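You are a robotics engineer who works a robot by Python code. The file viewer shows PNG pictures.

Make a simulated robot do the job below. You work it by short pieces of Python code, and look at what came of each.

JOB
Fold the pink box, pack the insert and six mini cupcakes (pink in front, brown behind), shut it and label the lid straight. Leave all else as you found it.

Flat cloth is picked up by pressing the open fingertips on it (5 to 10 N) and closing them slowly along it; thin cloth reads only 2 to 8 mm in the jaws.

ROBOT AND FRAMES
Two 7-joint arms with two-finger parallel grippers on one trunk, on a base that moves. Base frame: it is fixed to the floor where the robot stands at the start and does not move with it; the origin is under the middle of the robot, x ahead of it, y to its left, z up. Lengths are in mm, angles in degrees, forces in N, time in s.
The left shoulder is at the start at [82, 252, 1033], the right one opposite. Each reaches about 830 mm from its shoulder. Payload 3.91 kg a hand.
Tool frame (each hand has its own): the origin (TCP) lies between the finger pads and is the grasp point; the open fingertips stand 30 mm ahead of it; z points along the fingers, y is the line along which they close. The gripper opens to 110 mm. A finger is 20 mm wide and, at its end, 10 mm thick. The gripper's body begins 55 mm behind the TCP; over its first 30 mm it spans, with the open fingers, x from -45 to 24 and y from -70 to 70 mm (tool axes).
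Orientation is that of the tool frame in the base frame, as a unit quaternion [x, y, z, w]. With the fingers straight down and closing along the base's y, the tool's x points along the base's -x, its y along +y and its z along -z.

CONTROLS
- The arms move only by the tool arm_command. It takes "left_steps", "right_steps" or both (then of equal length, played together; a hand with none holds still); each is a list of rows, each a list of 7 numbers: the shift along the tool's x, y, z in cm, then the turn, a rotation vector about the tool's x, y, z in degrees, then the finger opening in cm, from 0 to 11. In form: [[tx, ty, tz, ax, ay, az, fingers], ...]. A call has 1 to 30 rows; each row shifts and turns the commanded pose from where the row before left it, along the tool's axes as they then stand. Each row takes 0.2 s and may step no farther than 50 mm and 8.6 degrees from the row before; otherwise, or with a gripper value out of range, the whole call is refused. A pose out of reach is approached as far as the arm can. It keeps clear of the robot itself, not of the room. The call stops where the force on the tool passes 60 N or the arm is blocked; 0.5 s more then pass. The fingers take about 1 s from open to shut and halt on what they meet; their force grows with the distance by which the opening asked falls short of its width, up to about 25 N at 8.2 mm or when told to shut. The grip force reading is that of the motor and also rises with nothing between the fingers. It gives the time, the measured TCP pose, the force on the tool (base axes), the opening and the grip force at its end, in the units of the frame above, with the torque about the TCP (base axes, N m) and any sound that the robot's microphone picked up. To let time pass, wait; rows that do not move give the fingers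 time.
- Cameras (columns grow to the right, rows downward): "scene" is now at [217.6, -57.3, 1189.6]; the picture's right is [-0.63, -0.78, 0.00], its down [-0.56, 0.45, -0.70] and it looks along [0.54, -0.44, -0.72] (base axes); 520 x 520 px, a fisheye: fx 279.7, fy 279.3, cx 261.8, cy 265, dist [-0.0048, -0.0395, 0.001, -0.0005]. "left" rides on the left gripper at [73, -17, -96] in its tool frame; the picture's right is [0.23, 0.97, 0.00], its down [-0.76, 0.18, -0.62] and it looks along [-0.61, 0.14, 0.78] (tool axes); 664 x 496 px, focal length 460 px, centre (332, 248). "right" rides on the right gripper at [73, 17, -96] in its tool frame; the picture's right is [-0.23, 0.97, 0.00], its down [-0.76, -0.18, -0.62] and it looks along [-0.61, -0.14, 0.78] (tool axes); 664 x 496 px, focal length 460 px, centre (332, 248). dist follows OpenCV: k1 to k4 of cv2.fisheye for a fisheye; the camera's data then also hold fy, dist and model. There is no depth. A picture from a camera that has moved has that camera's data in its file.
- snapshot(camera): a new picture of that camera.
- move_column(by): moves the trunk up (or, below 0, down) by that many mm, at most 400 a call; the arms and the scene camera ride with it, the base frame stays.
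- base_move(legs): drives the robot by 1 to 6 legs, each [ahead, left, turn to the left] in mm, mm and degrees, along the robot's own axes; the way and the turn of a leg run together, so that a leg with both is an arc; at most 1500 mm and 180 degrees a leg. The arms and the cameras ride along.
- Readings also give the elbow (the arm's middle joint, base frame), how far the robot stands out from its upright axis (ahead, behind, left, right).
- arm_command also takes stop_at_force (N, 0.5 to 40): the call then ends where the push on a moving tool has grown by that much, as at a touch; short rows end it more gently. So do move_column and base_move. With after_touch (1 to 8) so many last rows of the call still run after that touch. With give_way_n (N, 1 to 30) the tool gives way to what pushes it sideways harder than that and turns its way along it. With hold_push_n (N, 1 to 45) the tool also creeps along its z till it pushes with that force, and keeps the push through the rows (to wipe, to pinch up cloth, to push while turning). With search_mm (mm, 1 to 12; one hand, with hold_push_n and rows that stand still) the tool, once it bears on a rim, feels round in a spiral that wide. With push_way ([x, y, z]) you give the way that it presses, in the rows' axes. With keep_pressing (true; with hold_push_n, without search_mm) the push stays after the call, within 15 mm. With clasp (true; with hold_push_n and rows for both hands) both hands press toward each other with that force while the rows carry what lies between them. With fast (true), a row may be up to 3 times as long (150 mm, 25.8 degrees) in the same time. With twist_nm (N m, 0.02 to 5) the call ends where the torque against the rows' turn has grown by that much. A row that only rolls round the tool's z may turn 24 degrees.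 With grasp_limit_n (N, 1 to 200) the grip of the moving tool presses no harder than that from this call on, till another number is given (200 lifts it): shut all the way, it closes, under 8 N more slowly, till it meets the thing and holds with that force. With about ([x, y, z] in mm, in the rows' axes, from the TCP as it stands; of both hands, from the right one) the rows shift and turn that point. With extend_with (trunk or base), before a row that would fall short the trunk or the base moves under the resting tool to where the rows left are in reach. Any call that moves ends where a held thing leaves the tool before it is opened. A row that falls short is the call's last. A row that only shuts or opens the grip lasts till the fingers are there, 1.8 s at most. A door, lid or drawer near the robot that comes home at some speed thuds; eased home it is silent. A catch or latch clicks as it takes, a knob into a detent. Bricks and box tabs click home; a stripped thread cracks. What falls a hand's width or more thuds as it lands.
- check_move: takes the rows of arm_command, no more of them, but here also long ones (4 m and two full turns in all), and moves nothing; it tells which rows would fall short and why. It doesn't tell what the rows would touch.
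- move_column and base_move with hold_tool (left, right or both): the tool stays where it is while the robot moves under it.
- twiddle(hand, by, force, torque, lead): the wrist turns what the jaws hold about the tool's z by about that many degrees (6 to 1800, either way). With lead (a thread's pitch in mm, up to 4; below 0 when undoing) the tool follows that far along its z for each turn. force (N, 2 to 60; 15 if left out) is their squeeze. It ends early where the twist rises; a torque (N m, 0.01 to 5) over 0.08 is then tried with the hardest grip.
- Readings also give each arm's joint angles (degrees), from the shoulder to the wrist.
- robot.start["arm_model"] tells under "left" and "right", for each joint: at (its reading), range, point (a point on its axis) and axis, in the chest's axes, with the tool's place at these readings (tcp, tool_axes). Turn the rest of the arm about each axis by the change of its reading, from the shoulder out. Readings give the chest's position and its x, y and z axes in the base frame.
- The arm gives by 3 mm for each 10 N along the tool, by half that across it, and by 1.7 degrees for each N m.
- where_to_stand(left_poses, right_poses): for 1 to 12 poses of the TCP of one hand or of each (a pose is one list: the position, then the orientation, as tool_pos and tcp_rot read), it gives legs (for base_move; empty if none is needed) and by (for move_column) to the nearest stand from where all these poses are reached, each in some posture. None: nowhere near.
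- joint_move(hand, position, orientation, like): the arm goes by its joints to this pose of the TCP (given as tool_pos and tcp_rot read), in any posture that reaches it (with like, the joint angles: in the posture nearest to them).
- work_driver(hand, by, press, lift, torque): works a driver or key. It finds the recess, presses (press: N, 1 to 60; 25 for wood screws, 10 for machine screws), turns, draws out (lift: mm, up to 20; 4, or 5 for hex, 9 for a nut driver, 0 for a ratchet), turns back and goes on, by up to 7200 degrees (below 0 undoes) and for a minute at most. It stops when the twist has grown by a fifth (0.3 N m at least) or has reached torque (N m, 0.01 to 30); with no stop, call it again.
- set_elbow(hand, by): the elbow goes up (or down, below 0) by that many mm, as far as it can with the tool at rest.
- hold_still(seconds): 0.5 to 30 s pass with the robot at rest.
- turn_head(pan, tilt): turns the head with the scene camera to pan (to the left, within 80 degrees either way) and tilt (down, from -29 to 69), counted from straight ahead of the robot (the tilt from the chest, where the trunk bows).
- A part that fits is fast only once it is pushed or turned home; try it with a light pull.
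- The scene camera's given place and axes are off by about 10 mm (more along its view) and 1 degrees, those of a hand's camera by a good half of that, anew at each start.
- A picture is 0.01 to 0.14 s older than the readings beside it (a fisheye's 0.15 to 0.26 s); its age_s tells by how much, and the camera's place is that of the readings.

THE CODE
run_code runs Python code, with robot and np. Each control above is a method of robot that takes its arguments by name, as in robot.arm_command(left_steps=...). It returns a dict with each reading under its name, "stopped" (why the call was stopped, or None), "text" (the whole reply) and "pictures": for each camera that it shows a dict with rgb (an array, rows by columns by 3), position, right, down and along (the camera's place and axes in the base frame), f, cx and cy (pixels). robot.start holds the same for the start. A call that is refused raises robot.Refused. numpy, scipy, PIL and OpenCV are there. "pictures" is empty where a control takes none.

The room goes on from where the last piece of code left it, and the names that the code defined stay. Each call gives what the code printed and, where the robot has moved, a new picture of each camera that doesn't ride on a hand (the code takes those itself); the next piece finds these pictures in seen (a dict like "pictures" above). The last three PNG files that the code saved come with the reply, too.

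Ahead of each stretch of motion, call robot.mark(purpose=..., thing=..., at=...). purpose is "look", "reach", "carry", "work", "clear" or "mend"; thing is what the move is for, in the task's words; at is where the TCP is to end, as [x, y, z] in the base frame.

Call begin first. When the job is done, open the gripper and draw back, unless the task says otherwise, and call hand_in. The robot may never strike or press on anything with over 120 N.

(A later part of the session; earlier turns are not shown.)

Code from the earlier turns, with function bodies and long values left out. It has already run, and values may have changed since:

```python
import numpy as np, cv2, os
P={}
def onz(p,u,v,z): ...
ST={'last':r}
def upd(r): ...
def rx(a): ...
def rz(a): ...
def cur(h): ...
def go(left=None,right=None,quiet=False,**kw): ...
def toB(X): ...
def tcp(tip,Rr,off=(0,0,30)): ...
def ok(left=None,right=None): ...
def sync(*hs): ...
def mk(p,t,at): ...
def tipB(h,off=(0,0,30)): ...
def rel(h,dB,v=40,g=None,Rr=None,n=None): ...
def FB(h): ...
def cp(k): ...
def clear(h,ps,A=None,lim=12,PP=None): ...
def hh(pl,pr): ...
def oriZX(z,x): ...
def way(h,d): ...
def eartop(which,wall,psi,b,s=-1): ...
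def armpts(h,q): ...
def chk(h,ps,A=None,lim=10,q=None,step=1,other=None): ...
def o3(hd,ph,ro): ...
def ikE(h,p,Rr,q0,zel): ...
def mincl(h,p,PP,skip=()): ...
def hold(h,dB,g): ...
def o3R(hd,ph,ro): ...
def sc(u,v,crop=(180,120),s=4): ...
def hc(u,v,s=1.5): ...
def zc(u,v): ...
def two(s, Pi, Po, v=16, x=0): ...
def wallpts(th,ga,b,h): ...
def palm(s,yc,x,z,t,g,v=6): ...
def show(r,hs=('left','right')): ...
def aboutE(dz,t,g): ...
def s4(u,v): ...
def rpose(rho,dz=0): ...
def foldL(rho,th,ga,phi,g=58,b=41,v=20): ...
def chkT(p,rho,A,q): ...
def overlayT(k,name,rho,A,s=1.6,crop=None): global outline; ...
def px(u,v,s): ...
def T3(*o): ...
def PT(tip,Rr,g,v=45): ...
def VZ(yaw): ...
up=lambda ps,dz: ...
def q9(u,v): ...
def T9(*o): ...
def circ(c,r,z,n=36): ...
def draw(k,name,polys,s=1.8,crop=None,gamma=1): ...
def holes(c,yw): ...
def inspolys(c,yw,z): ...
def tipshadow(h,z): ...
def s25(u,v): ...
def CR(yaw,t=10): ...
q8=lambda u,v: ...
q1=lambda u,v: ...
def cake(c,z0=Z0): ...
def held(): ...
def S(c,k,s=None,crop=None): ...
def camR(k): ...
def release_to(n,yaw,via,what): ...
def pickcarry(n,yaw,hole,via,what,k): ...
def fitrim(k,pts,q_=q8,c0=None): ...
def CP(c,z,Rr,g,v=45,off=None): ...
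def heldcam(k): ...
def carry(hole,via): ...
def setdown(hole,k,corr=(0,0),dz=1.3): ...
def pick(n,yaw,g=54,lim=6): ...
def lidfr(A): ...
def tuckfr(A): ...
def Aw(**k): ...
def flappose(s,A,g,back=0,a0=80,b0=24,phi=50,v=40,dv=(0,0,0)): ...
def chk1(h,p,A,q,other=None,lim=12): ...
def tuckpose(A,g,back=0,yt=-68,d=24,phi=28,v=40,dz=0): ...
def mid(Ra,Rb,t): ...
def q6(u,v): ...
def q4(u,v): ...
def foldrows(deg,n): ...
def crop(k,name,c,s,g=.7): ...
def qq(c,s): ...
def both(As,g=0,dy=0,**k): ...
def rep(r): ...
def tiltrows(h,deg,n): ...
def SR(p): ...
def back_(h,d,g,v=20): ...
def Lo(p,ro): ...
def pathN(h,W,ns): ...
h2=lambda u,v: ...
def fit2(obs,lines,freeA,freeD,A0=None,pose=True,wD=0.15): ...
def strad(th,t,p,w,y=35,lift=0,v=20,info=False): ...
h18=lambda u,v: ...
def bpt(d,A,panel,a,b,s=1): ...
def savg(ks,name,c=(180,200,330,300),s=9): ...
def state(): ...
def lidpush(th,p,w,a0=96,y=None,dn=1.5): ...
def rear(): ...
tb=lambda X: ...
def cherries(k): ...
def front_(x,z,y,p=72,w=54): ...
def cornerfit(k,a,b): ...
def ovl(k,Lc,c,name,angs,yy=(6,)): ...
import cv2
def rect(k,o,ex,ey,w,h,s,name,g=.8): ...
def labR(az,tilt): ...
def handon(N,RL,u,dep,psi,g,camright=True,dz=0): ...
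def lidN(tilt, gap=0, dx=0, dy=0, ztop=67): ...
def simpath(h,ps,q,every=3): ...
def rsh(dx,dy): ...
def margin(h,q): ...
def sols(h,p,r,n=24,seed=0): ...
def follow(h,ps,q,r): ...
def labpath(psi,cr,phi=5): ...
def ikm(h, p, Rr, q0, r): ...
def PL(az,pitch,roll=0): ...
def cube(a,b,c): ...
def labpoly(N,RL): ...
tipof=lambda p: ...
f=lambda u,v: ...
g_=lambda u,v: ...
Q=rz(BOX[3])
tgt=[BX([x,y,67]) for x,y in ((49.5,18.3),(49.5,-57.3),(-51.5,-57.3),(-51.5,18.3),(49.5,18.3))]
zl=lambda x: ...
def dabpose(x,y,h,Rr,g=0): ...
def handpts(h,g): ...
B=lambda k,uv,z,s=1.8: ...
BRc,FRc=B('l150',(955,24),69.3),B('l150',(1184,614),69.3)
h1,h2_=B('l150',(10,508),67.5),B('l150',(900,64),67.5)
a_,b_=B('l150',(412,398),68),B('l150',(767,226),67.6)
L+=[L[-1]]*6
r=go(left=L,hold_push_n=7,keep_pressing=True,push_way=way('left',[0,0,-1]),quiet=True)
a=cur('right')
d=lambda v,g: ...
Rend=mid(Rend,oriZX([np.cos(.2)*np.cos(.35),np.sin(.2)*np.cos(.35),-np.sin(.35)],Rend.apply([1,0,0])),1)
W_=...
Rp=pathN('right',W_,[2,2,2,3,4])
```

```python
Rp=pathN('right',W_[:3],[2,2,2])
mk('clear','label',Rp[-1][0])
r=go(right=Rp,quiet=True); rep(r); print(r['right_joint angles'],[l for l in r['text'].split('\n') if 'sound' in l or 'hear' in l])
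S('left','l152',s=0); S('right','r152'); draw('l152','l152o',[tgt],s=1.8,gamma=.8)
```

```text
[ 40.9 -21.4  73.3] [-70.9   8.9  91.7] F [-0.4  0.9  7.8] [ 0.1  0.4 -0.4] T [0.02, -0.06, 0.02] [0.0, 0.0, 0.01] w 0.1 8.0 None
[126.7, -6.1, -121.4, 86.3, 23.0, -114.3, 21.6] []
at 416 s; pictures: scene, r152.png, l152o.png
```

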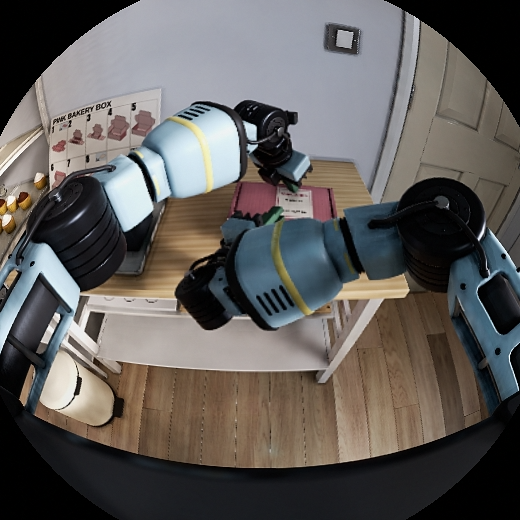

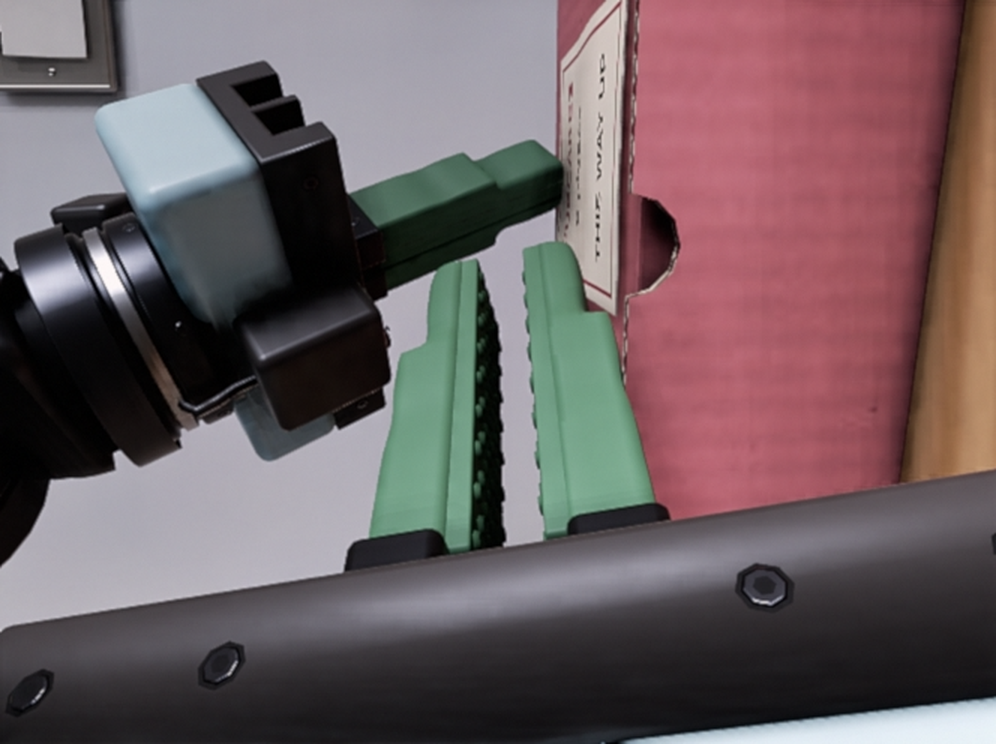

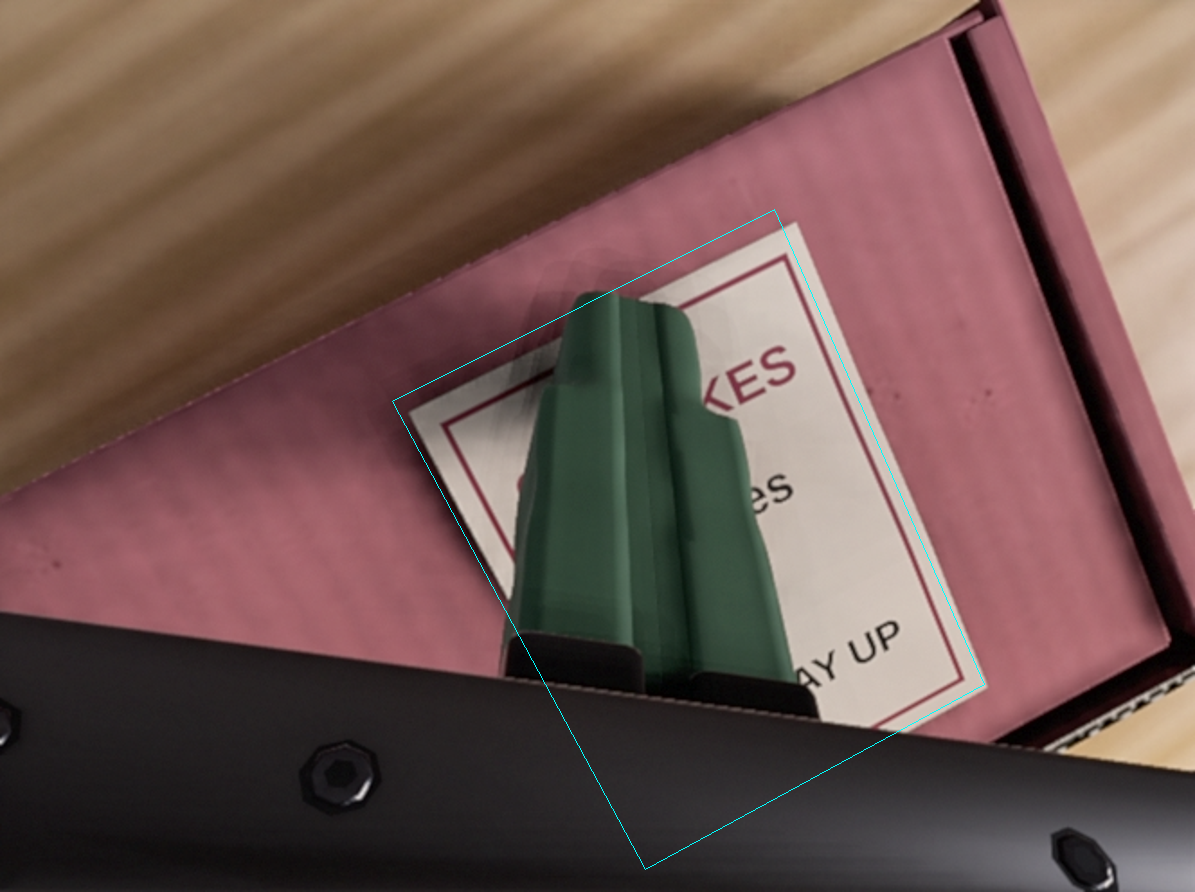

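```python
k='l152'
h1,h2_=B(k,(10,492),67.5),B(k,(930,42),67.5); print('hinge',h1,h2_,np.degrees(np.arctan2(-(h1-h2_)[0],(h1-h2_)[1])))
a_,b_,c_=B(k,(409,412),67.5),B(k,(797,222),67.5),B(k,(988,686),65.4); print('far',a_,b_,c_,np.degrees(np.arctan2(-(a_-b_)[0],(a_-b_)[1])),np.degrees(np.arctan2(*(b_-c_)[[1,0]])))
e1,e2=B(k,(948,40),67.5),B(k,(1169,640),64.7); print('lid right edge',e1,e2,np.degrees(np.arctan2(*(e1-e2)[[1,0]])))
crop('r152','r152c',(340,0,470,230),5,.8)
```

```text
hinge [64.3 80.8 67.5] [ 63.4 -95.2  67.5] -0.3099838804121364
far [46.5 16.5 67.5] [ 45.7 -60.   67.5] [-53.3 -58.4  65.4] -0.6478031435235467 -0.9340351685298015
lid right edge [ 62.3 -98.4  67.5] [-64.1 -97.1  64.7] -0.5935295453608976
at 416 s; pictures: r152c.png
```

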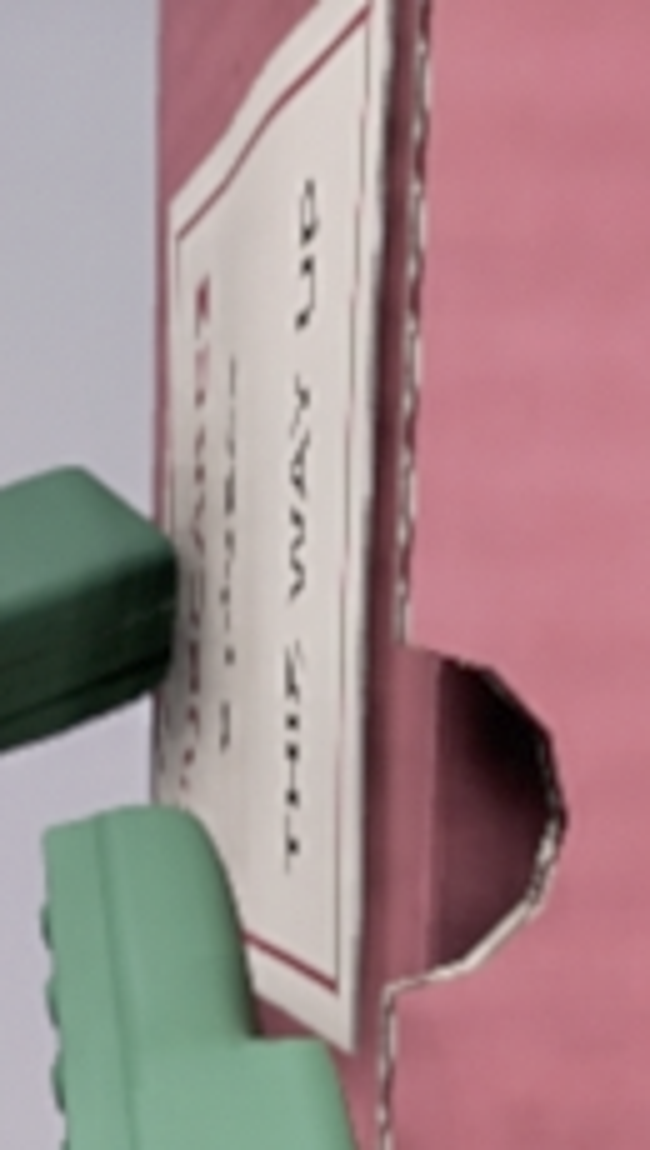

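```python
CO=(-10,0,30); sync('right'); a=cur('right')
az,pt=np.radians([28,20]); Rend=oriZX([np.cos(az)*np.cos(pt),np.sin(az)*np.cos(pt),-np.sin(pt)],[np.sin(az),-np.cos(az),0]); Rh=mid(a[1],Rend,.45)
Rp=pathN('right',[(tcp(np.array([462,-378,903.]),Rh),Rh,30),(tcp(np.array([452,-480,930.]),Rend),Rend,60)],[4,5])
def dab(x,y,Fnow,F=7.0,right=None,up=7.5):
    sync('left'); c=tipB('left',CO); a=cur('left'); dv=np.array([x-c[0],y-c[1],0]); dz=zl(x)-zl(c[0])-(F-Fnow)*0.33
    d=lambda s,z:(a[0]+Q.apply(dv*s+[0,0,z]),a[1],0)
    L=[d(.1,up),d(.9,up+dz),d(1,3.5+dz),d(1,dz),d(1,dz)]
    if right: L+=[L[-1]]*(len(right)-len(L))
    if not ok(left=L,right=right): return None
    mk('work','label',L[-1][0]); r=go(left=L,right=right,quiet=True); Fz=FB('left')[2]
    print(np.round(tipB('left',CO),1),FB('left'),r['stopped'],[l for l in r['text'].split('\n') if 'sound' in l or 'hear' in l]); return Fz
print(tipB('left',CO)); print([hh(cur('left'),p_) for p_ in Rp]); qb=simpath('right',Rp,np.array(ST['last']['right_joint angles']),4)
Fz=dab(30,-46.5,7.8,right=Rp)
S('left','l153',s=1.5); S('scene','s153',s=0); crop('s153','s153c',(215,150,355,260),8,.7)
```

```text
[ 34.2 -16.2  68. ]
[27, 28, 28, 35, 48, 63, 78, 94, 111]
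0 [130, 1, -121, 98, 21, -111, 23] 0.0 elb [267, -492, 1057] wr [288, -230, 896]
4 [144, 31, -128, 128, 9, -82, 22] 0.0 elb [213, -661, 1121] wr [247, -400, 959]
8 [160, 61, -139, 126, 3, -24, 11] 0.0 elb [77, -788, 1122] wr [270, -577, 1005]
[ 31.1 -46.1  67.4] [-0.2  1.9  4.5] None []
at 418 s; pictures: scene, l153.png, s153c.png
```

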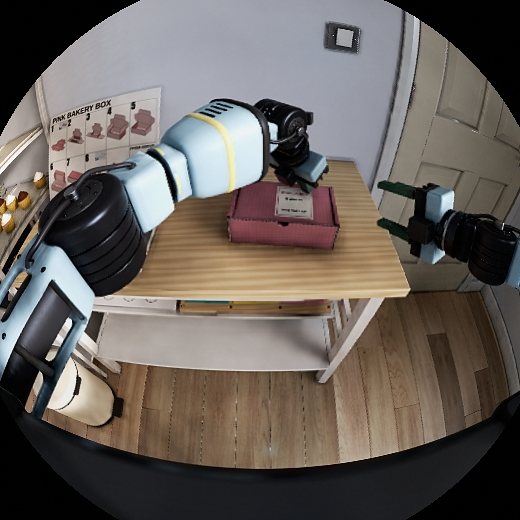

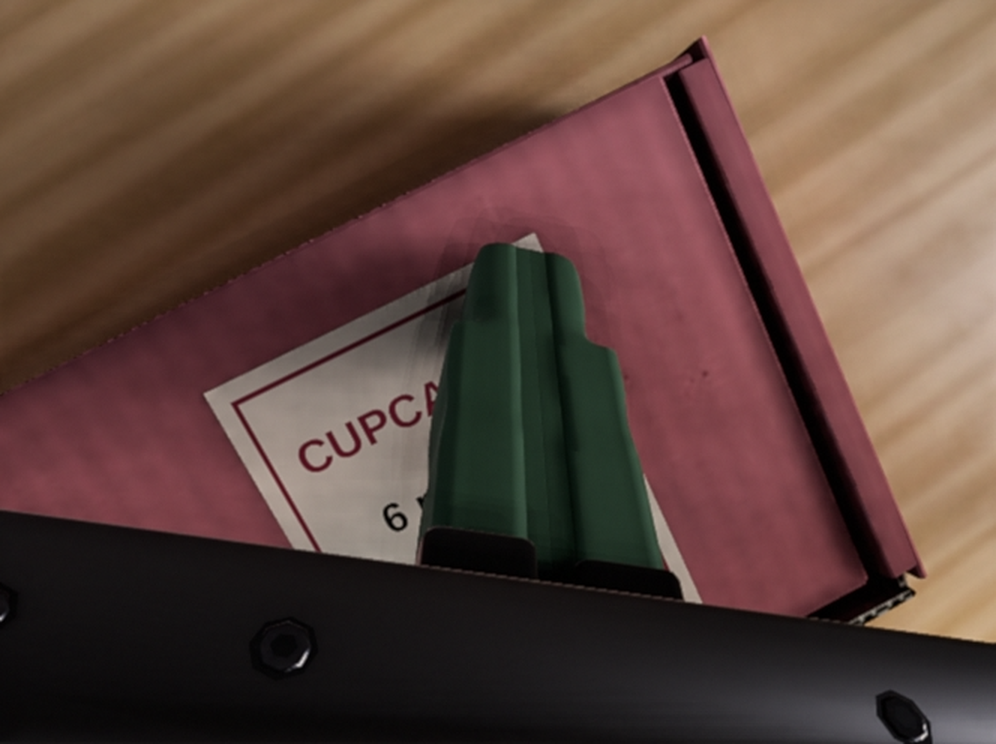

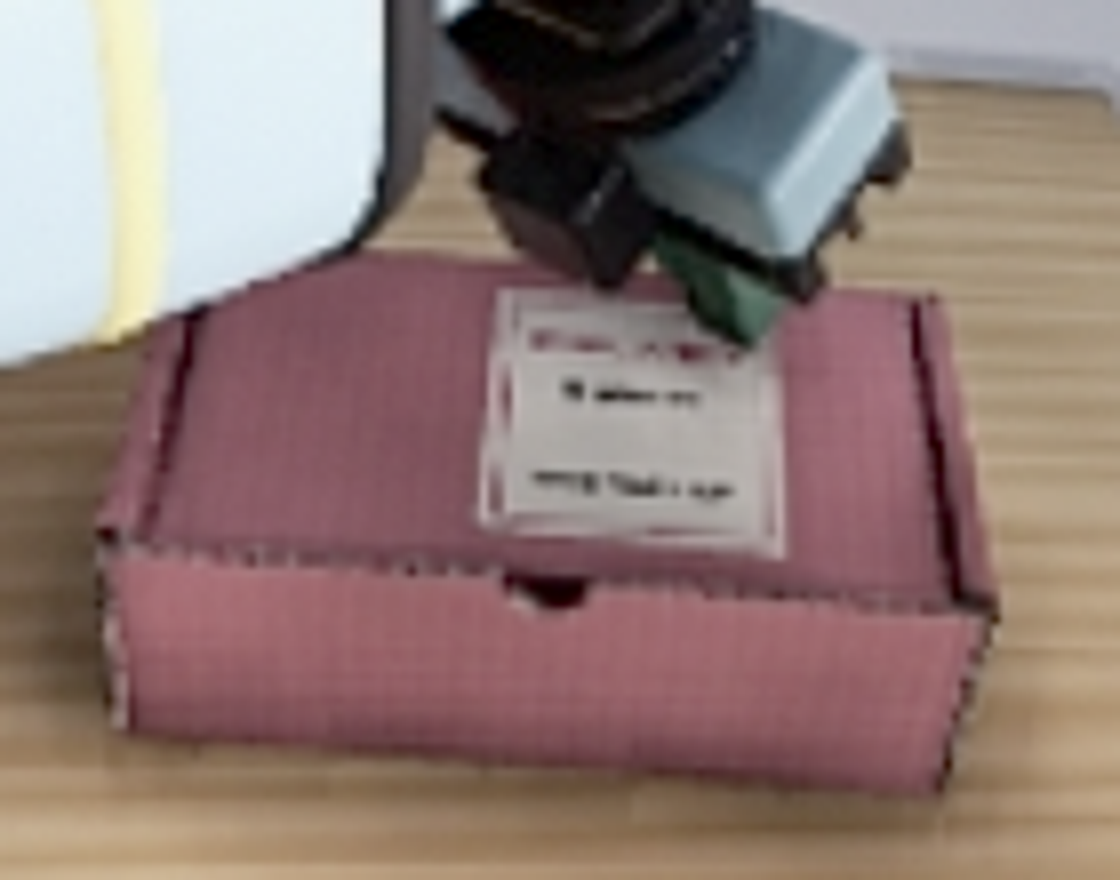

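```python
for x,y in ((30,4.5),(-4,4.5),(-4,-21),(-4,-46.5)):
    Fz=dab(x,y,Fz)
    if Fz is None or Fz>14: break
S('left','l154',s=1.5); S('scene','s154',s=0); crop('s154','s154c',(215,150,355,260),8,.7); S('right','r154')
```

```text
[30.3  3.6 67.7] [ 0.7 -1.2  8.6] None []
[-5.4  4.7 65.9] [0.3 0.9 3.1] None []
[ -2.3 -22.   67.1] [-0.2  0.3  6.8] None []
[ -6.3 -44.9  65.5] [-0.4  1.5  5.6] None []
at 423 s; pictures: scene, l154.png, s154c.png, r154.png
```

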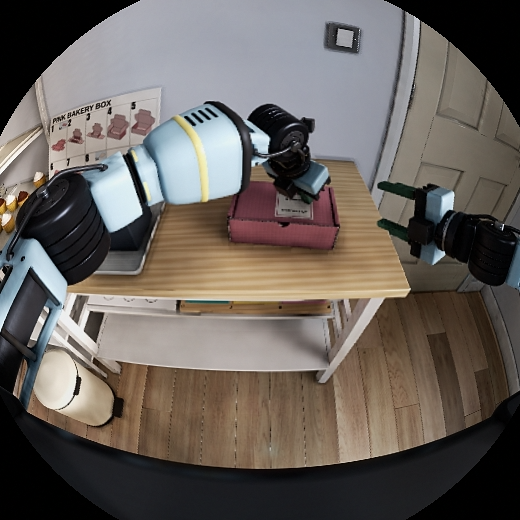

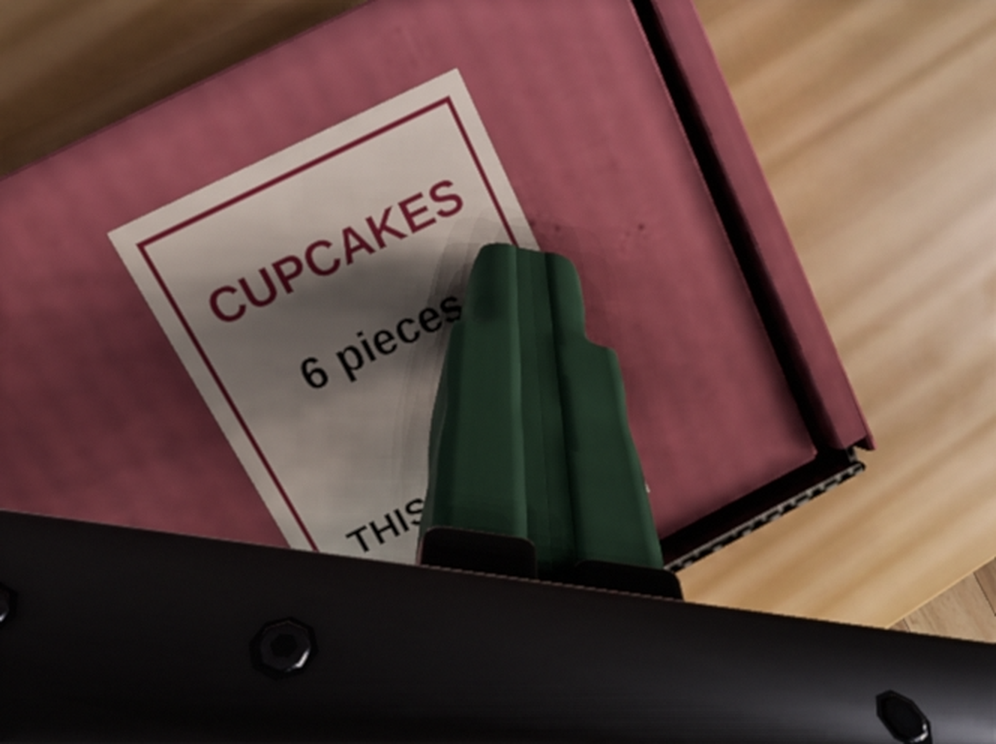

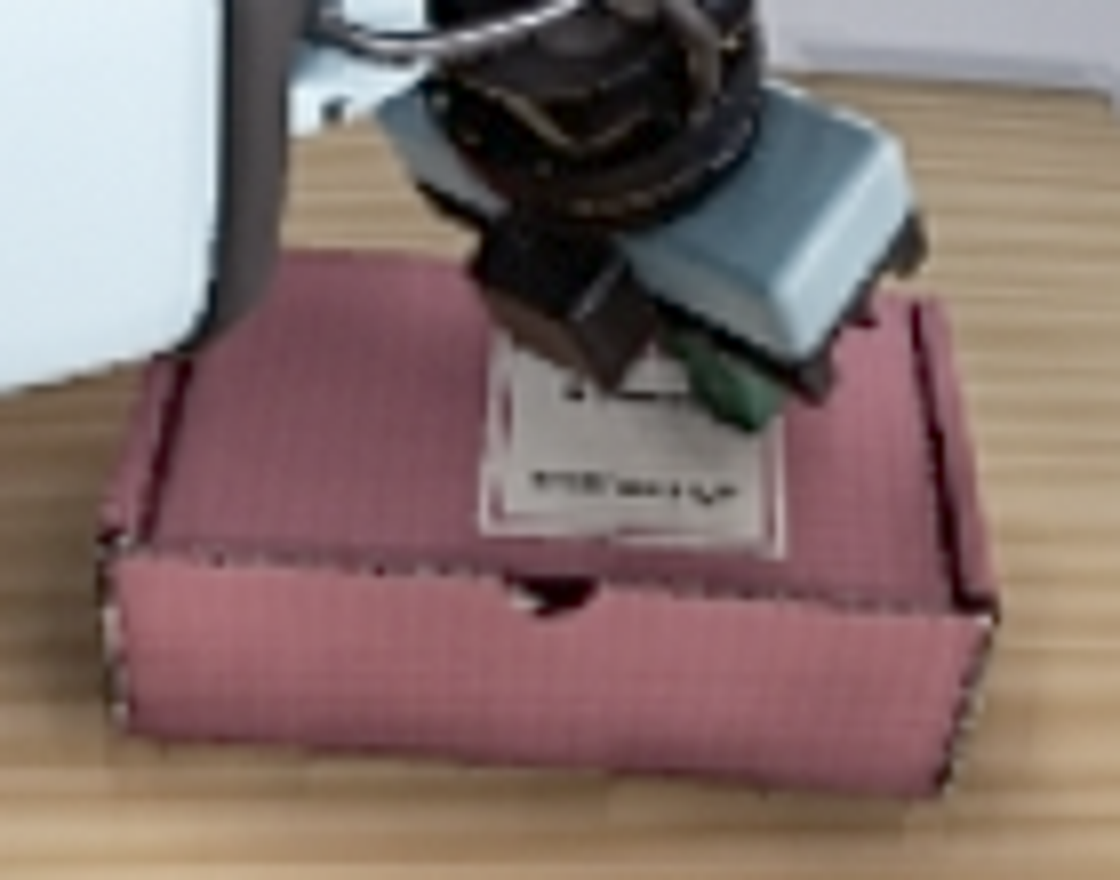

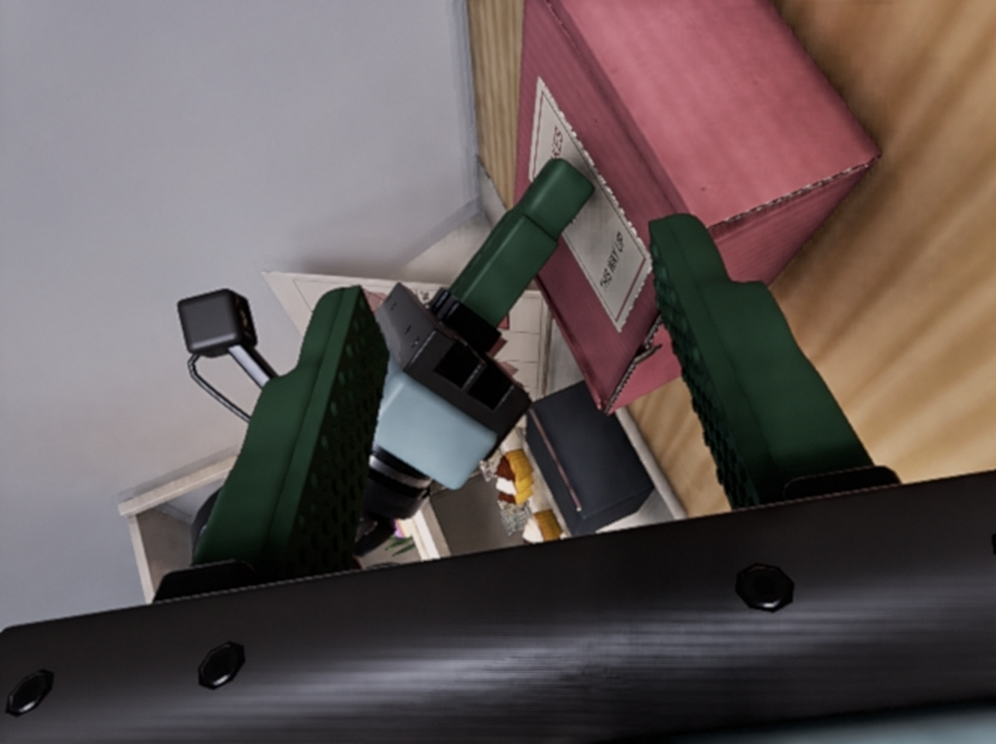

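```python
for x,y in ((-37,-46.5),(-37,-21),(-37,4.5)):
    Fz=dab(x,y,Fz,F=7.5)
    if Fz is None or Fz>14: break
S('left','l155',s=1.5); S('right','r155',s=0); crop('r155','r155c',(320,30,460,290),5,.8)
```

```text
[-36.4 -49.2  65.2] [-1.9  0.6  5.8] None []
[-36.6 -19.4  64.4] [-0.4  1.3  7.9] None []
[-37.7   5.3  65.1] [-0.1  1.   8.7] None []
at 426 s; pictures: scene, l155.png, r155c.png
```

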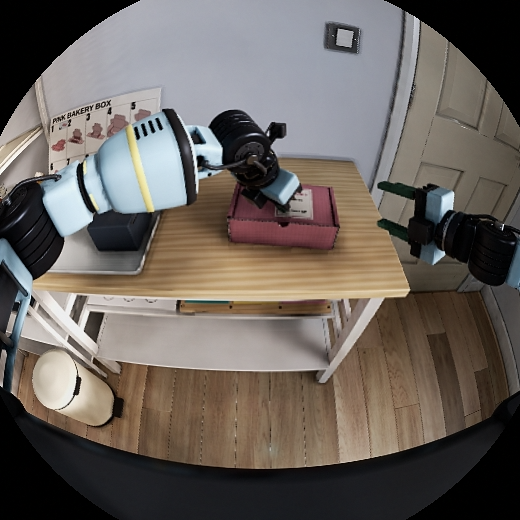

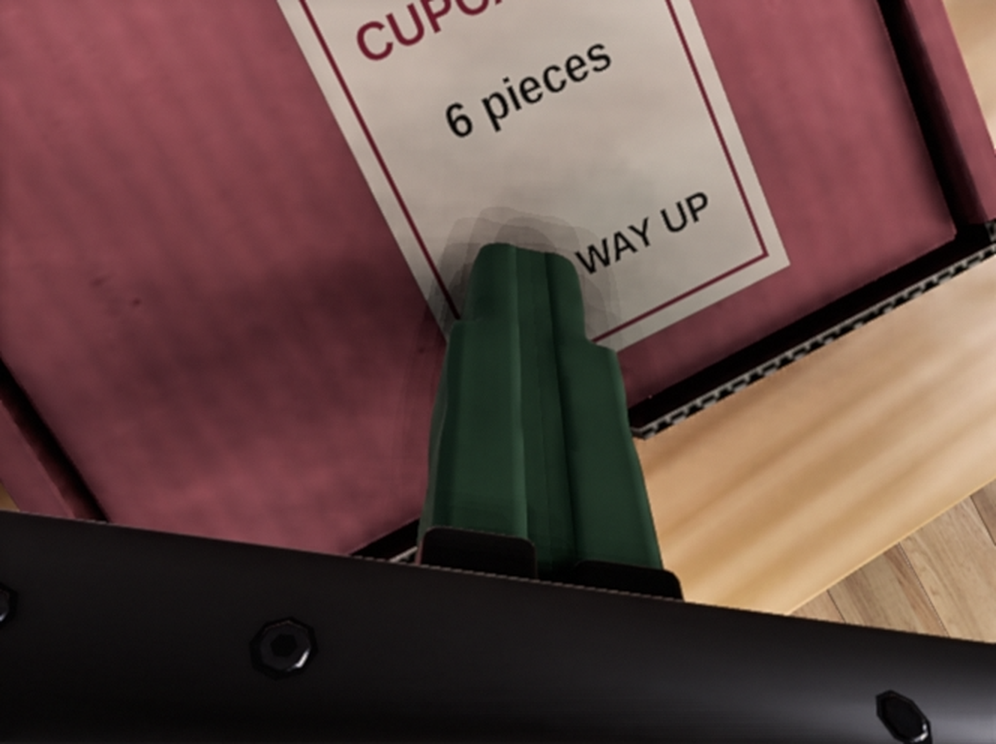

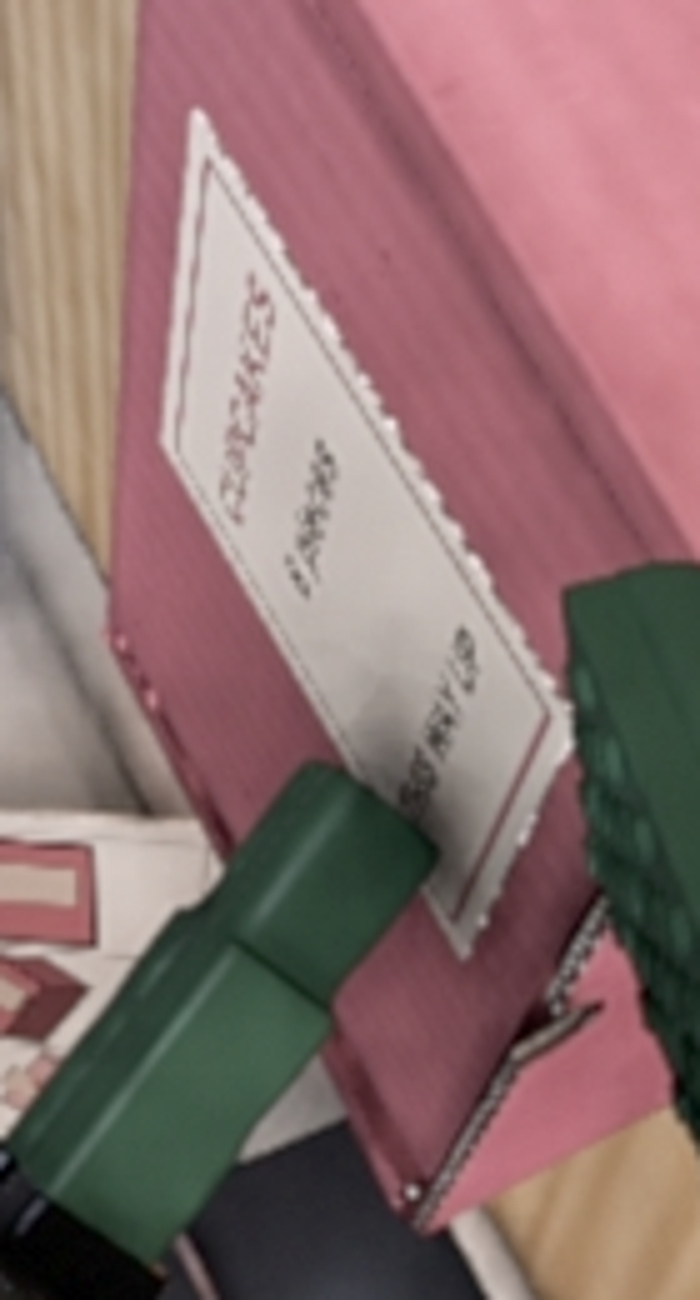

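```python
Fz=dab(-4,4.5,Fz,F=8)
sync('left'); a=cur('left')
Rq=PL(-45,62); Lup=(tcp(np.array([540,-275,965.]),Rq),Rq,80)
L=pathN('left',[(a[0]+[-2,3,20],a[1],8),Lup],[1,4])
if ok(left=L):
    mk('clear','label',Lup[0]); r=go(left=L,quiet=True); rep(r)
S('left','l156',s=1.8); S('scene','s156'); S('right','r156')
```

```text
[-3.3  3.  65.5] [-0.3 -0.2  9.3] None []
[-27.7  49.2 179.6] [ -87.4 -168.   144.6] F [ 1.  -0.1 -0.3] [0.3 0.2 0.1] T [-0.03, 0.0, -0.01] [0.0, -0.01, 0.02] w 79.8 60.0 None
at 428 s; pictures: scene, l156.png, s156.png, r156.png
```

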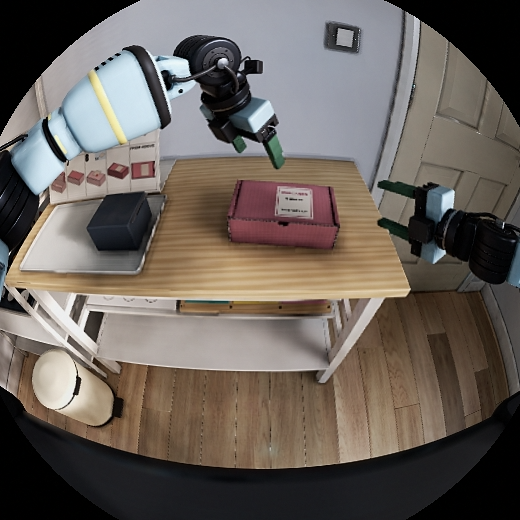

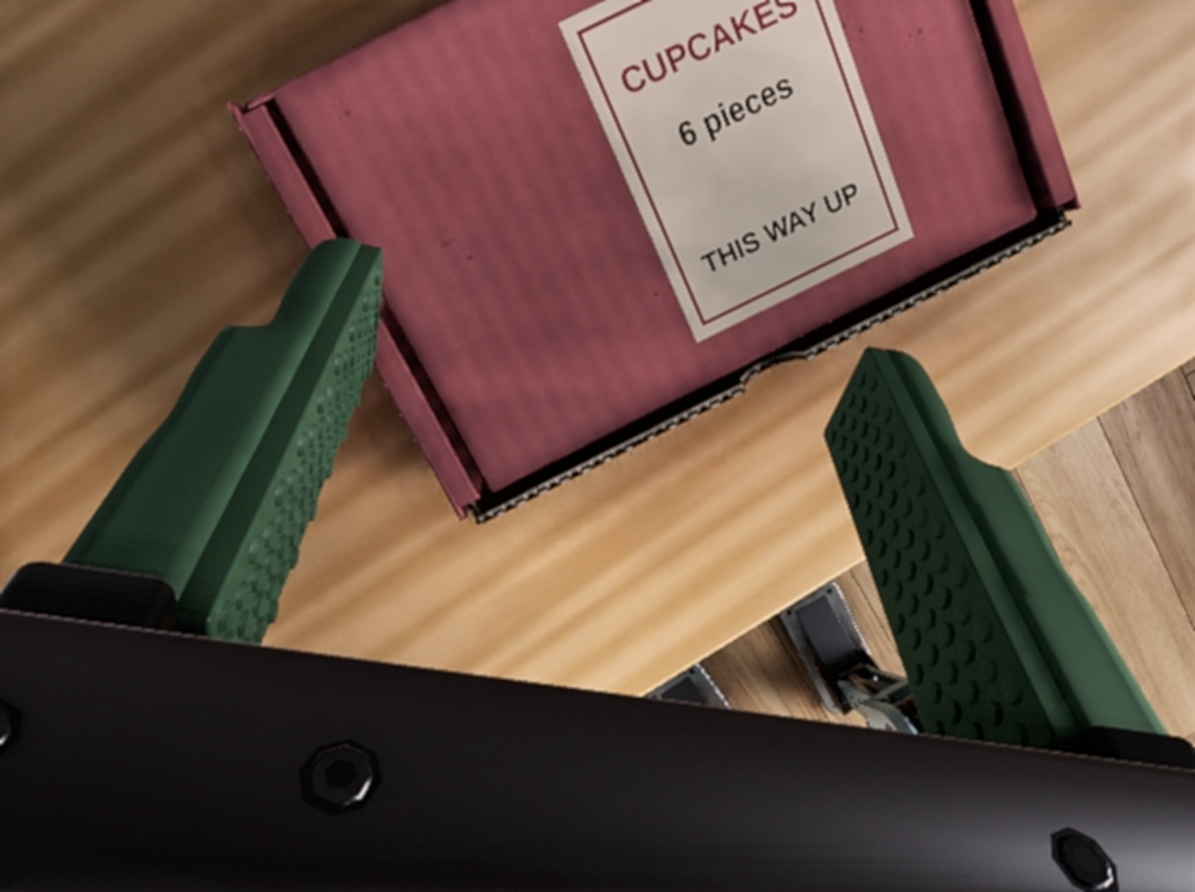

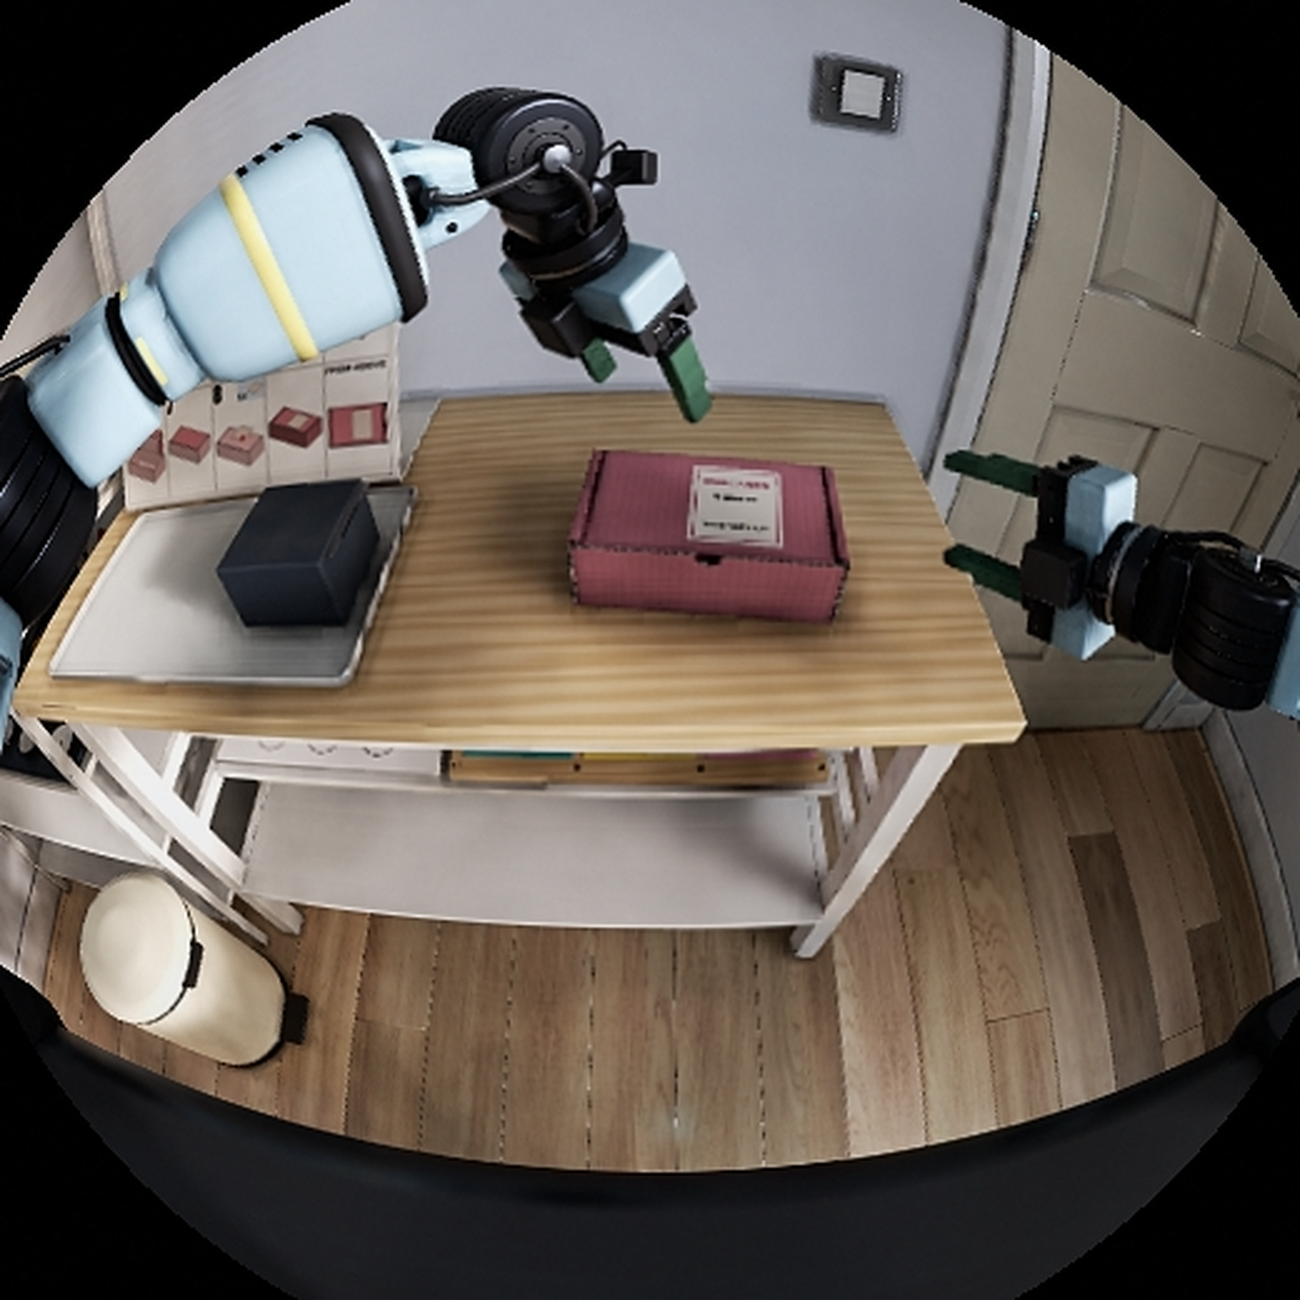

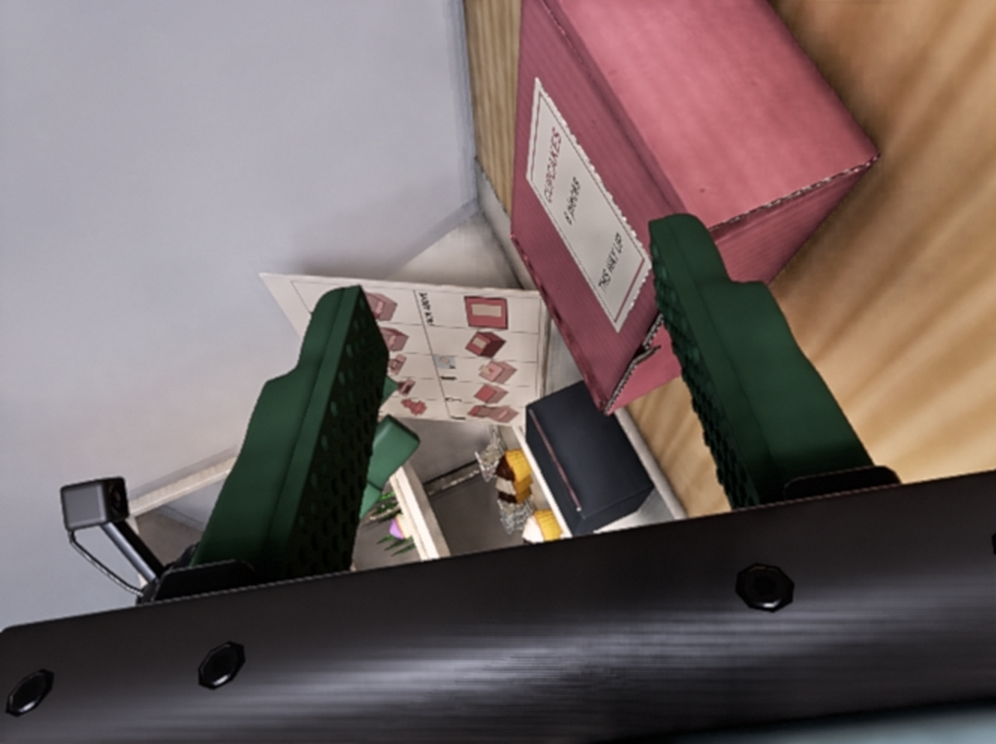

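```python
r=upd(robot.hold_still(seconds=3)); print([l for l in r['text'].split('\n') if 'sound' in l or 'stops' in l])
S('left','l157',s=1.8); k='l157'
print('picture change',np.abs(cv2.GaussianBlur(P['l157']['rgb'],(5,5),0).astype(float)-cv2.GaussianBlur(P['l156']['rgb'],(5,5),0)).mean())
FLc,FRc,BLc=B(k,(461,519),69.3),B(k,(1082,205),69.3),B(k,(228,102),69.3); cen=(FRc+BLc)/2
yawb=np.degrees(np.arctan2(-(FLc-FRc)[0],(FLc-FRc)[1])); print('box',FLc,FRc,BLc,cen,yawb)
nl,nr,fl_=B(k,(698,342),65.3),B(k,(914,236),65.3),B(k,(558,22),67.4)
print('label',nl,nr,fl_,'centre rel',(nr+fl_)/2-cen,'yaw rel',np.degrees(np.arctan2(-(nl-nr)[0],(nl-nr)[1]))-yawb,np.degrees(np.arctan2(*(fl_-nl)[[1,0]]))-yawb)
S('scene','s157',s=0)
draw('s157','disp',[[np.array(v) for v in ([490,-8,858],[612,-10,858],[614,103,858],[492,105,858],[490,-8,858])]],s=5,crop=(10,150,190,290),gamma=.8)
```

```text
['stops so far: 1, the hardest at 61 N']
picture change 3.8288243700608886
box [-67.8 109.1  69.3] [ -66.9 -106.7   69.3] [ 66.4 109.5  69.3] [-0.2  1.4 69.3] 0.2551002154093625
label [-52.1  18.7  65.3] [-52.7 -56.1  65.3] [47.6 17.7 67.4] centre rel [ -2.3 -20.6  -2.9] yaw rel -0.691739706562124 -0.8481673246243628
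at 431 s; pictures: scene, l157.png, disp.png
```

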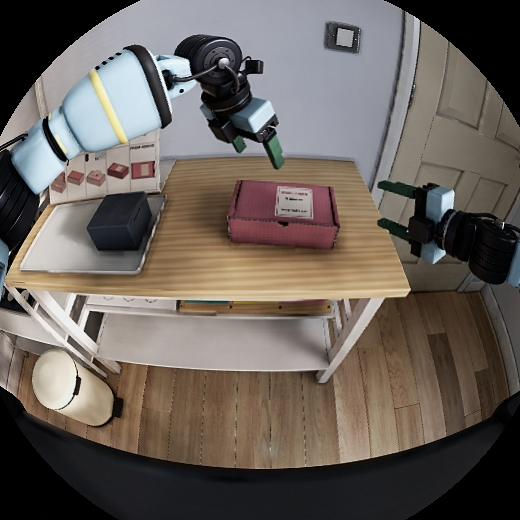

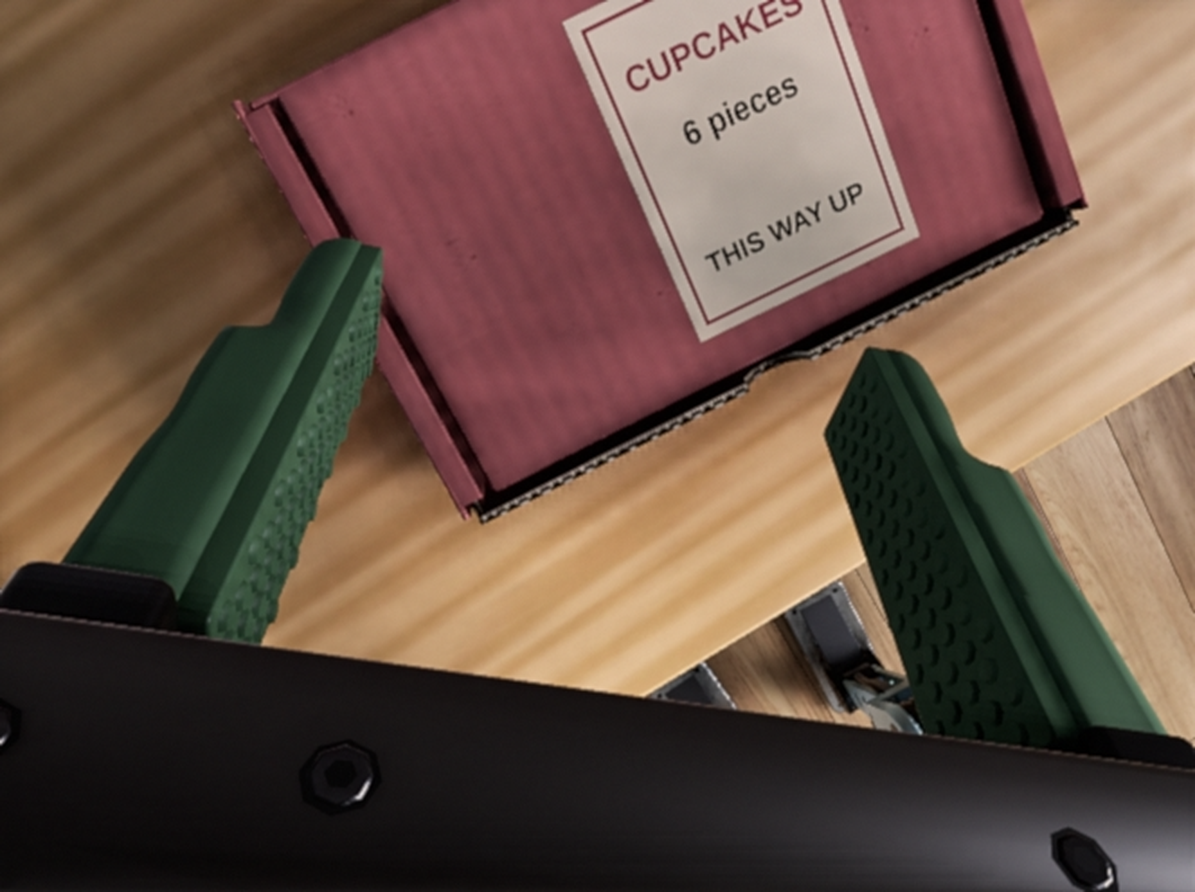

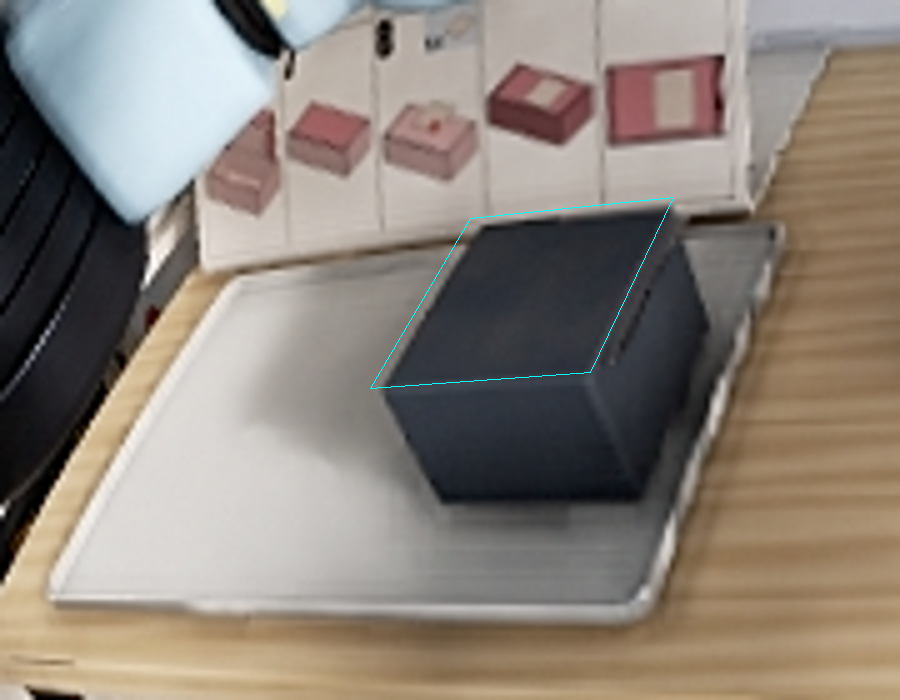

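Request:
hand_in()

```text
Handed in.
```

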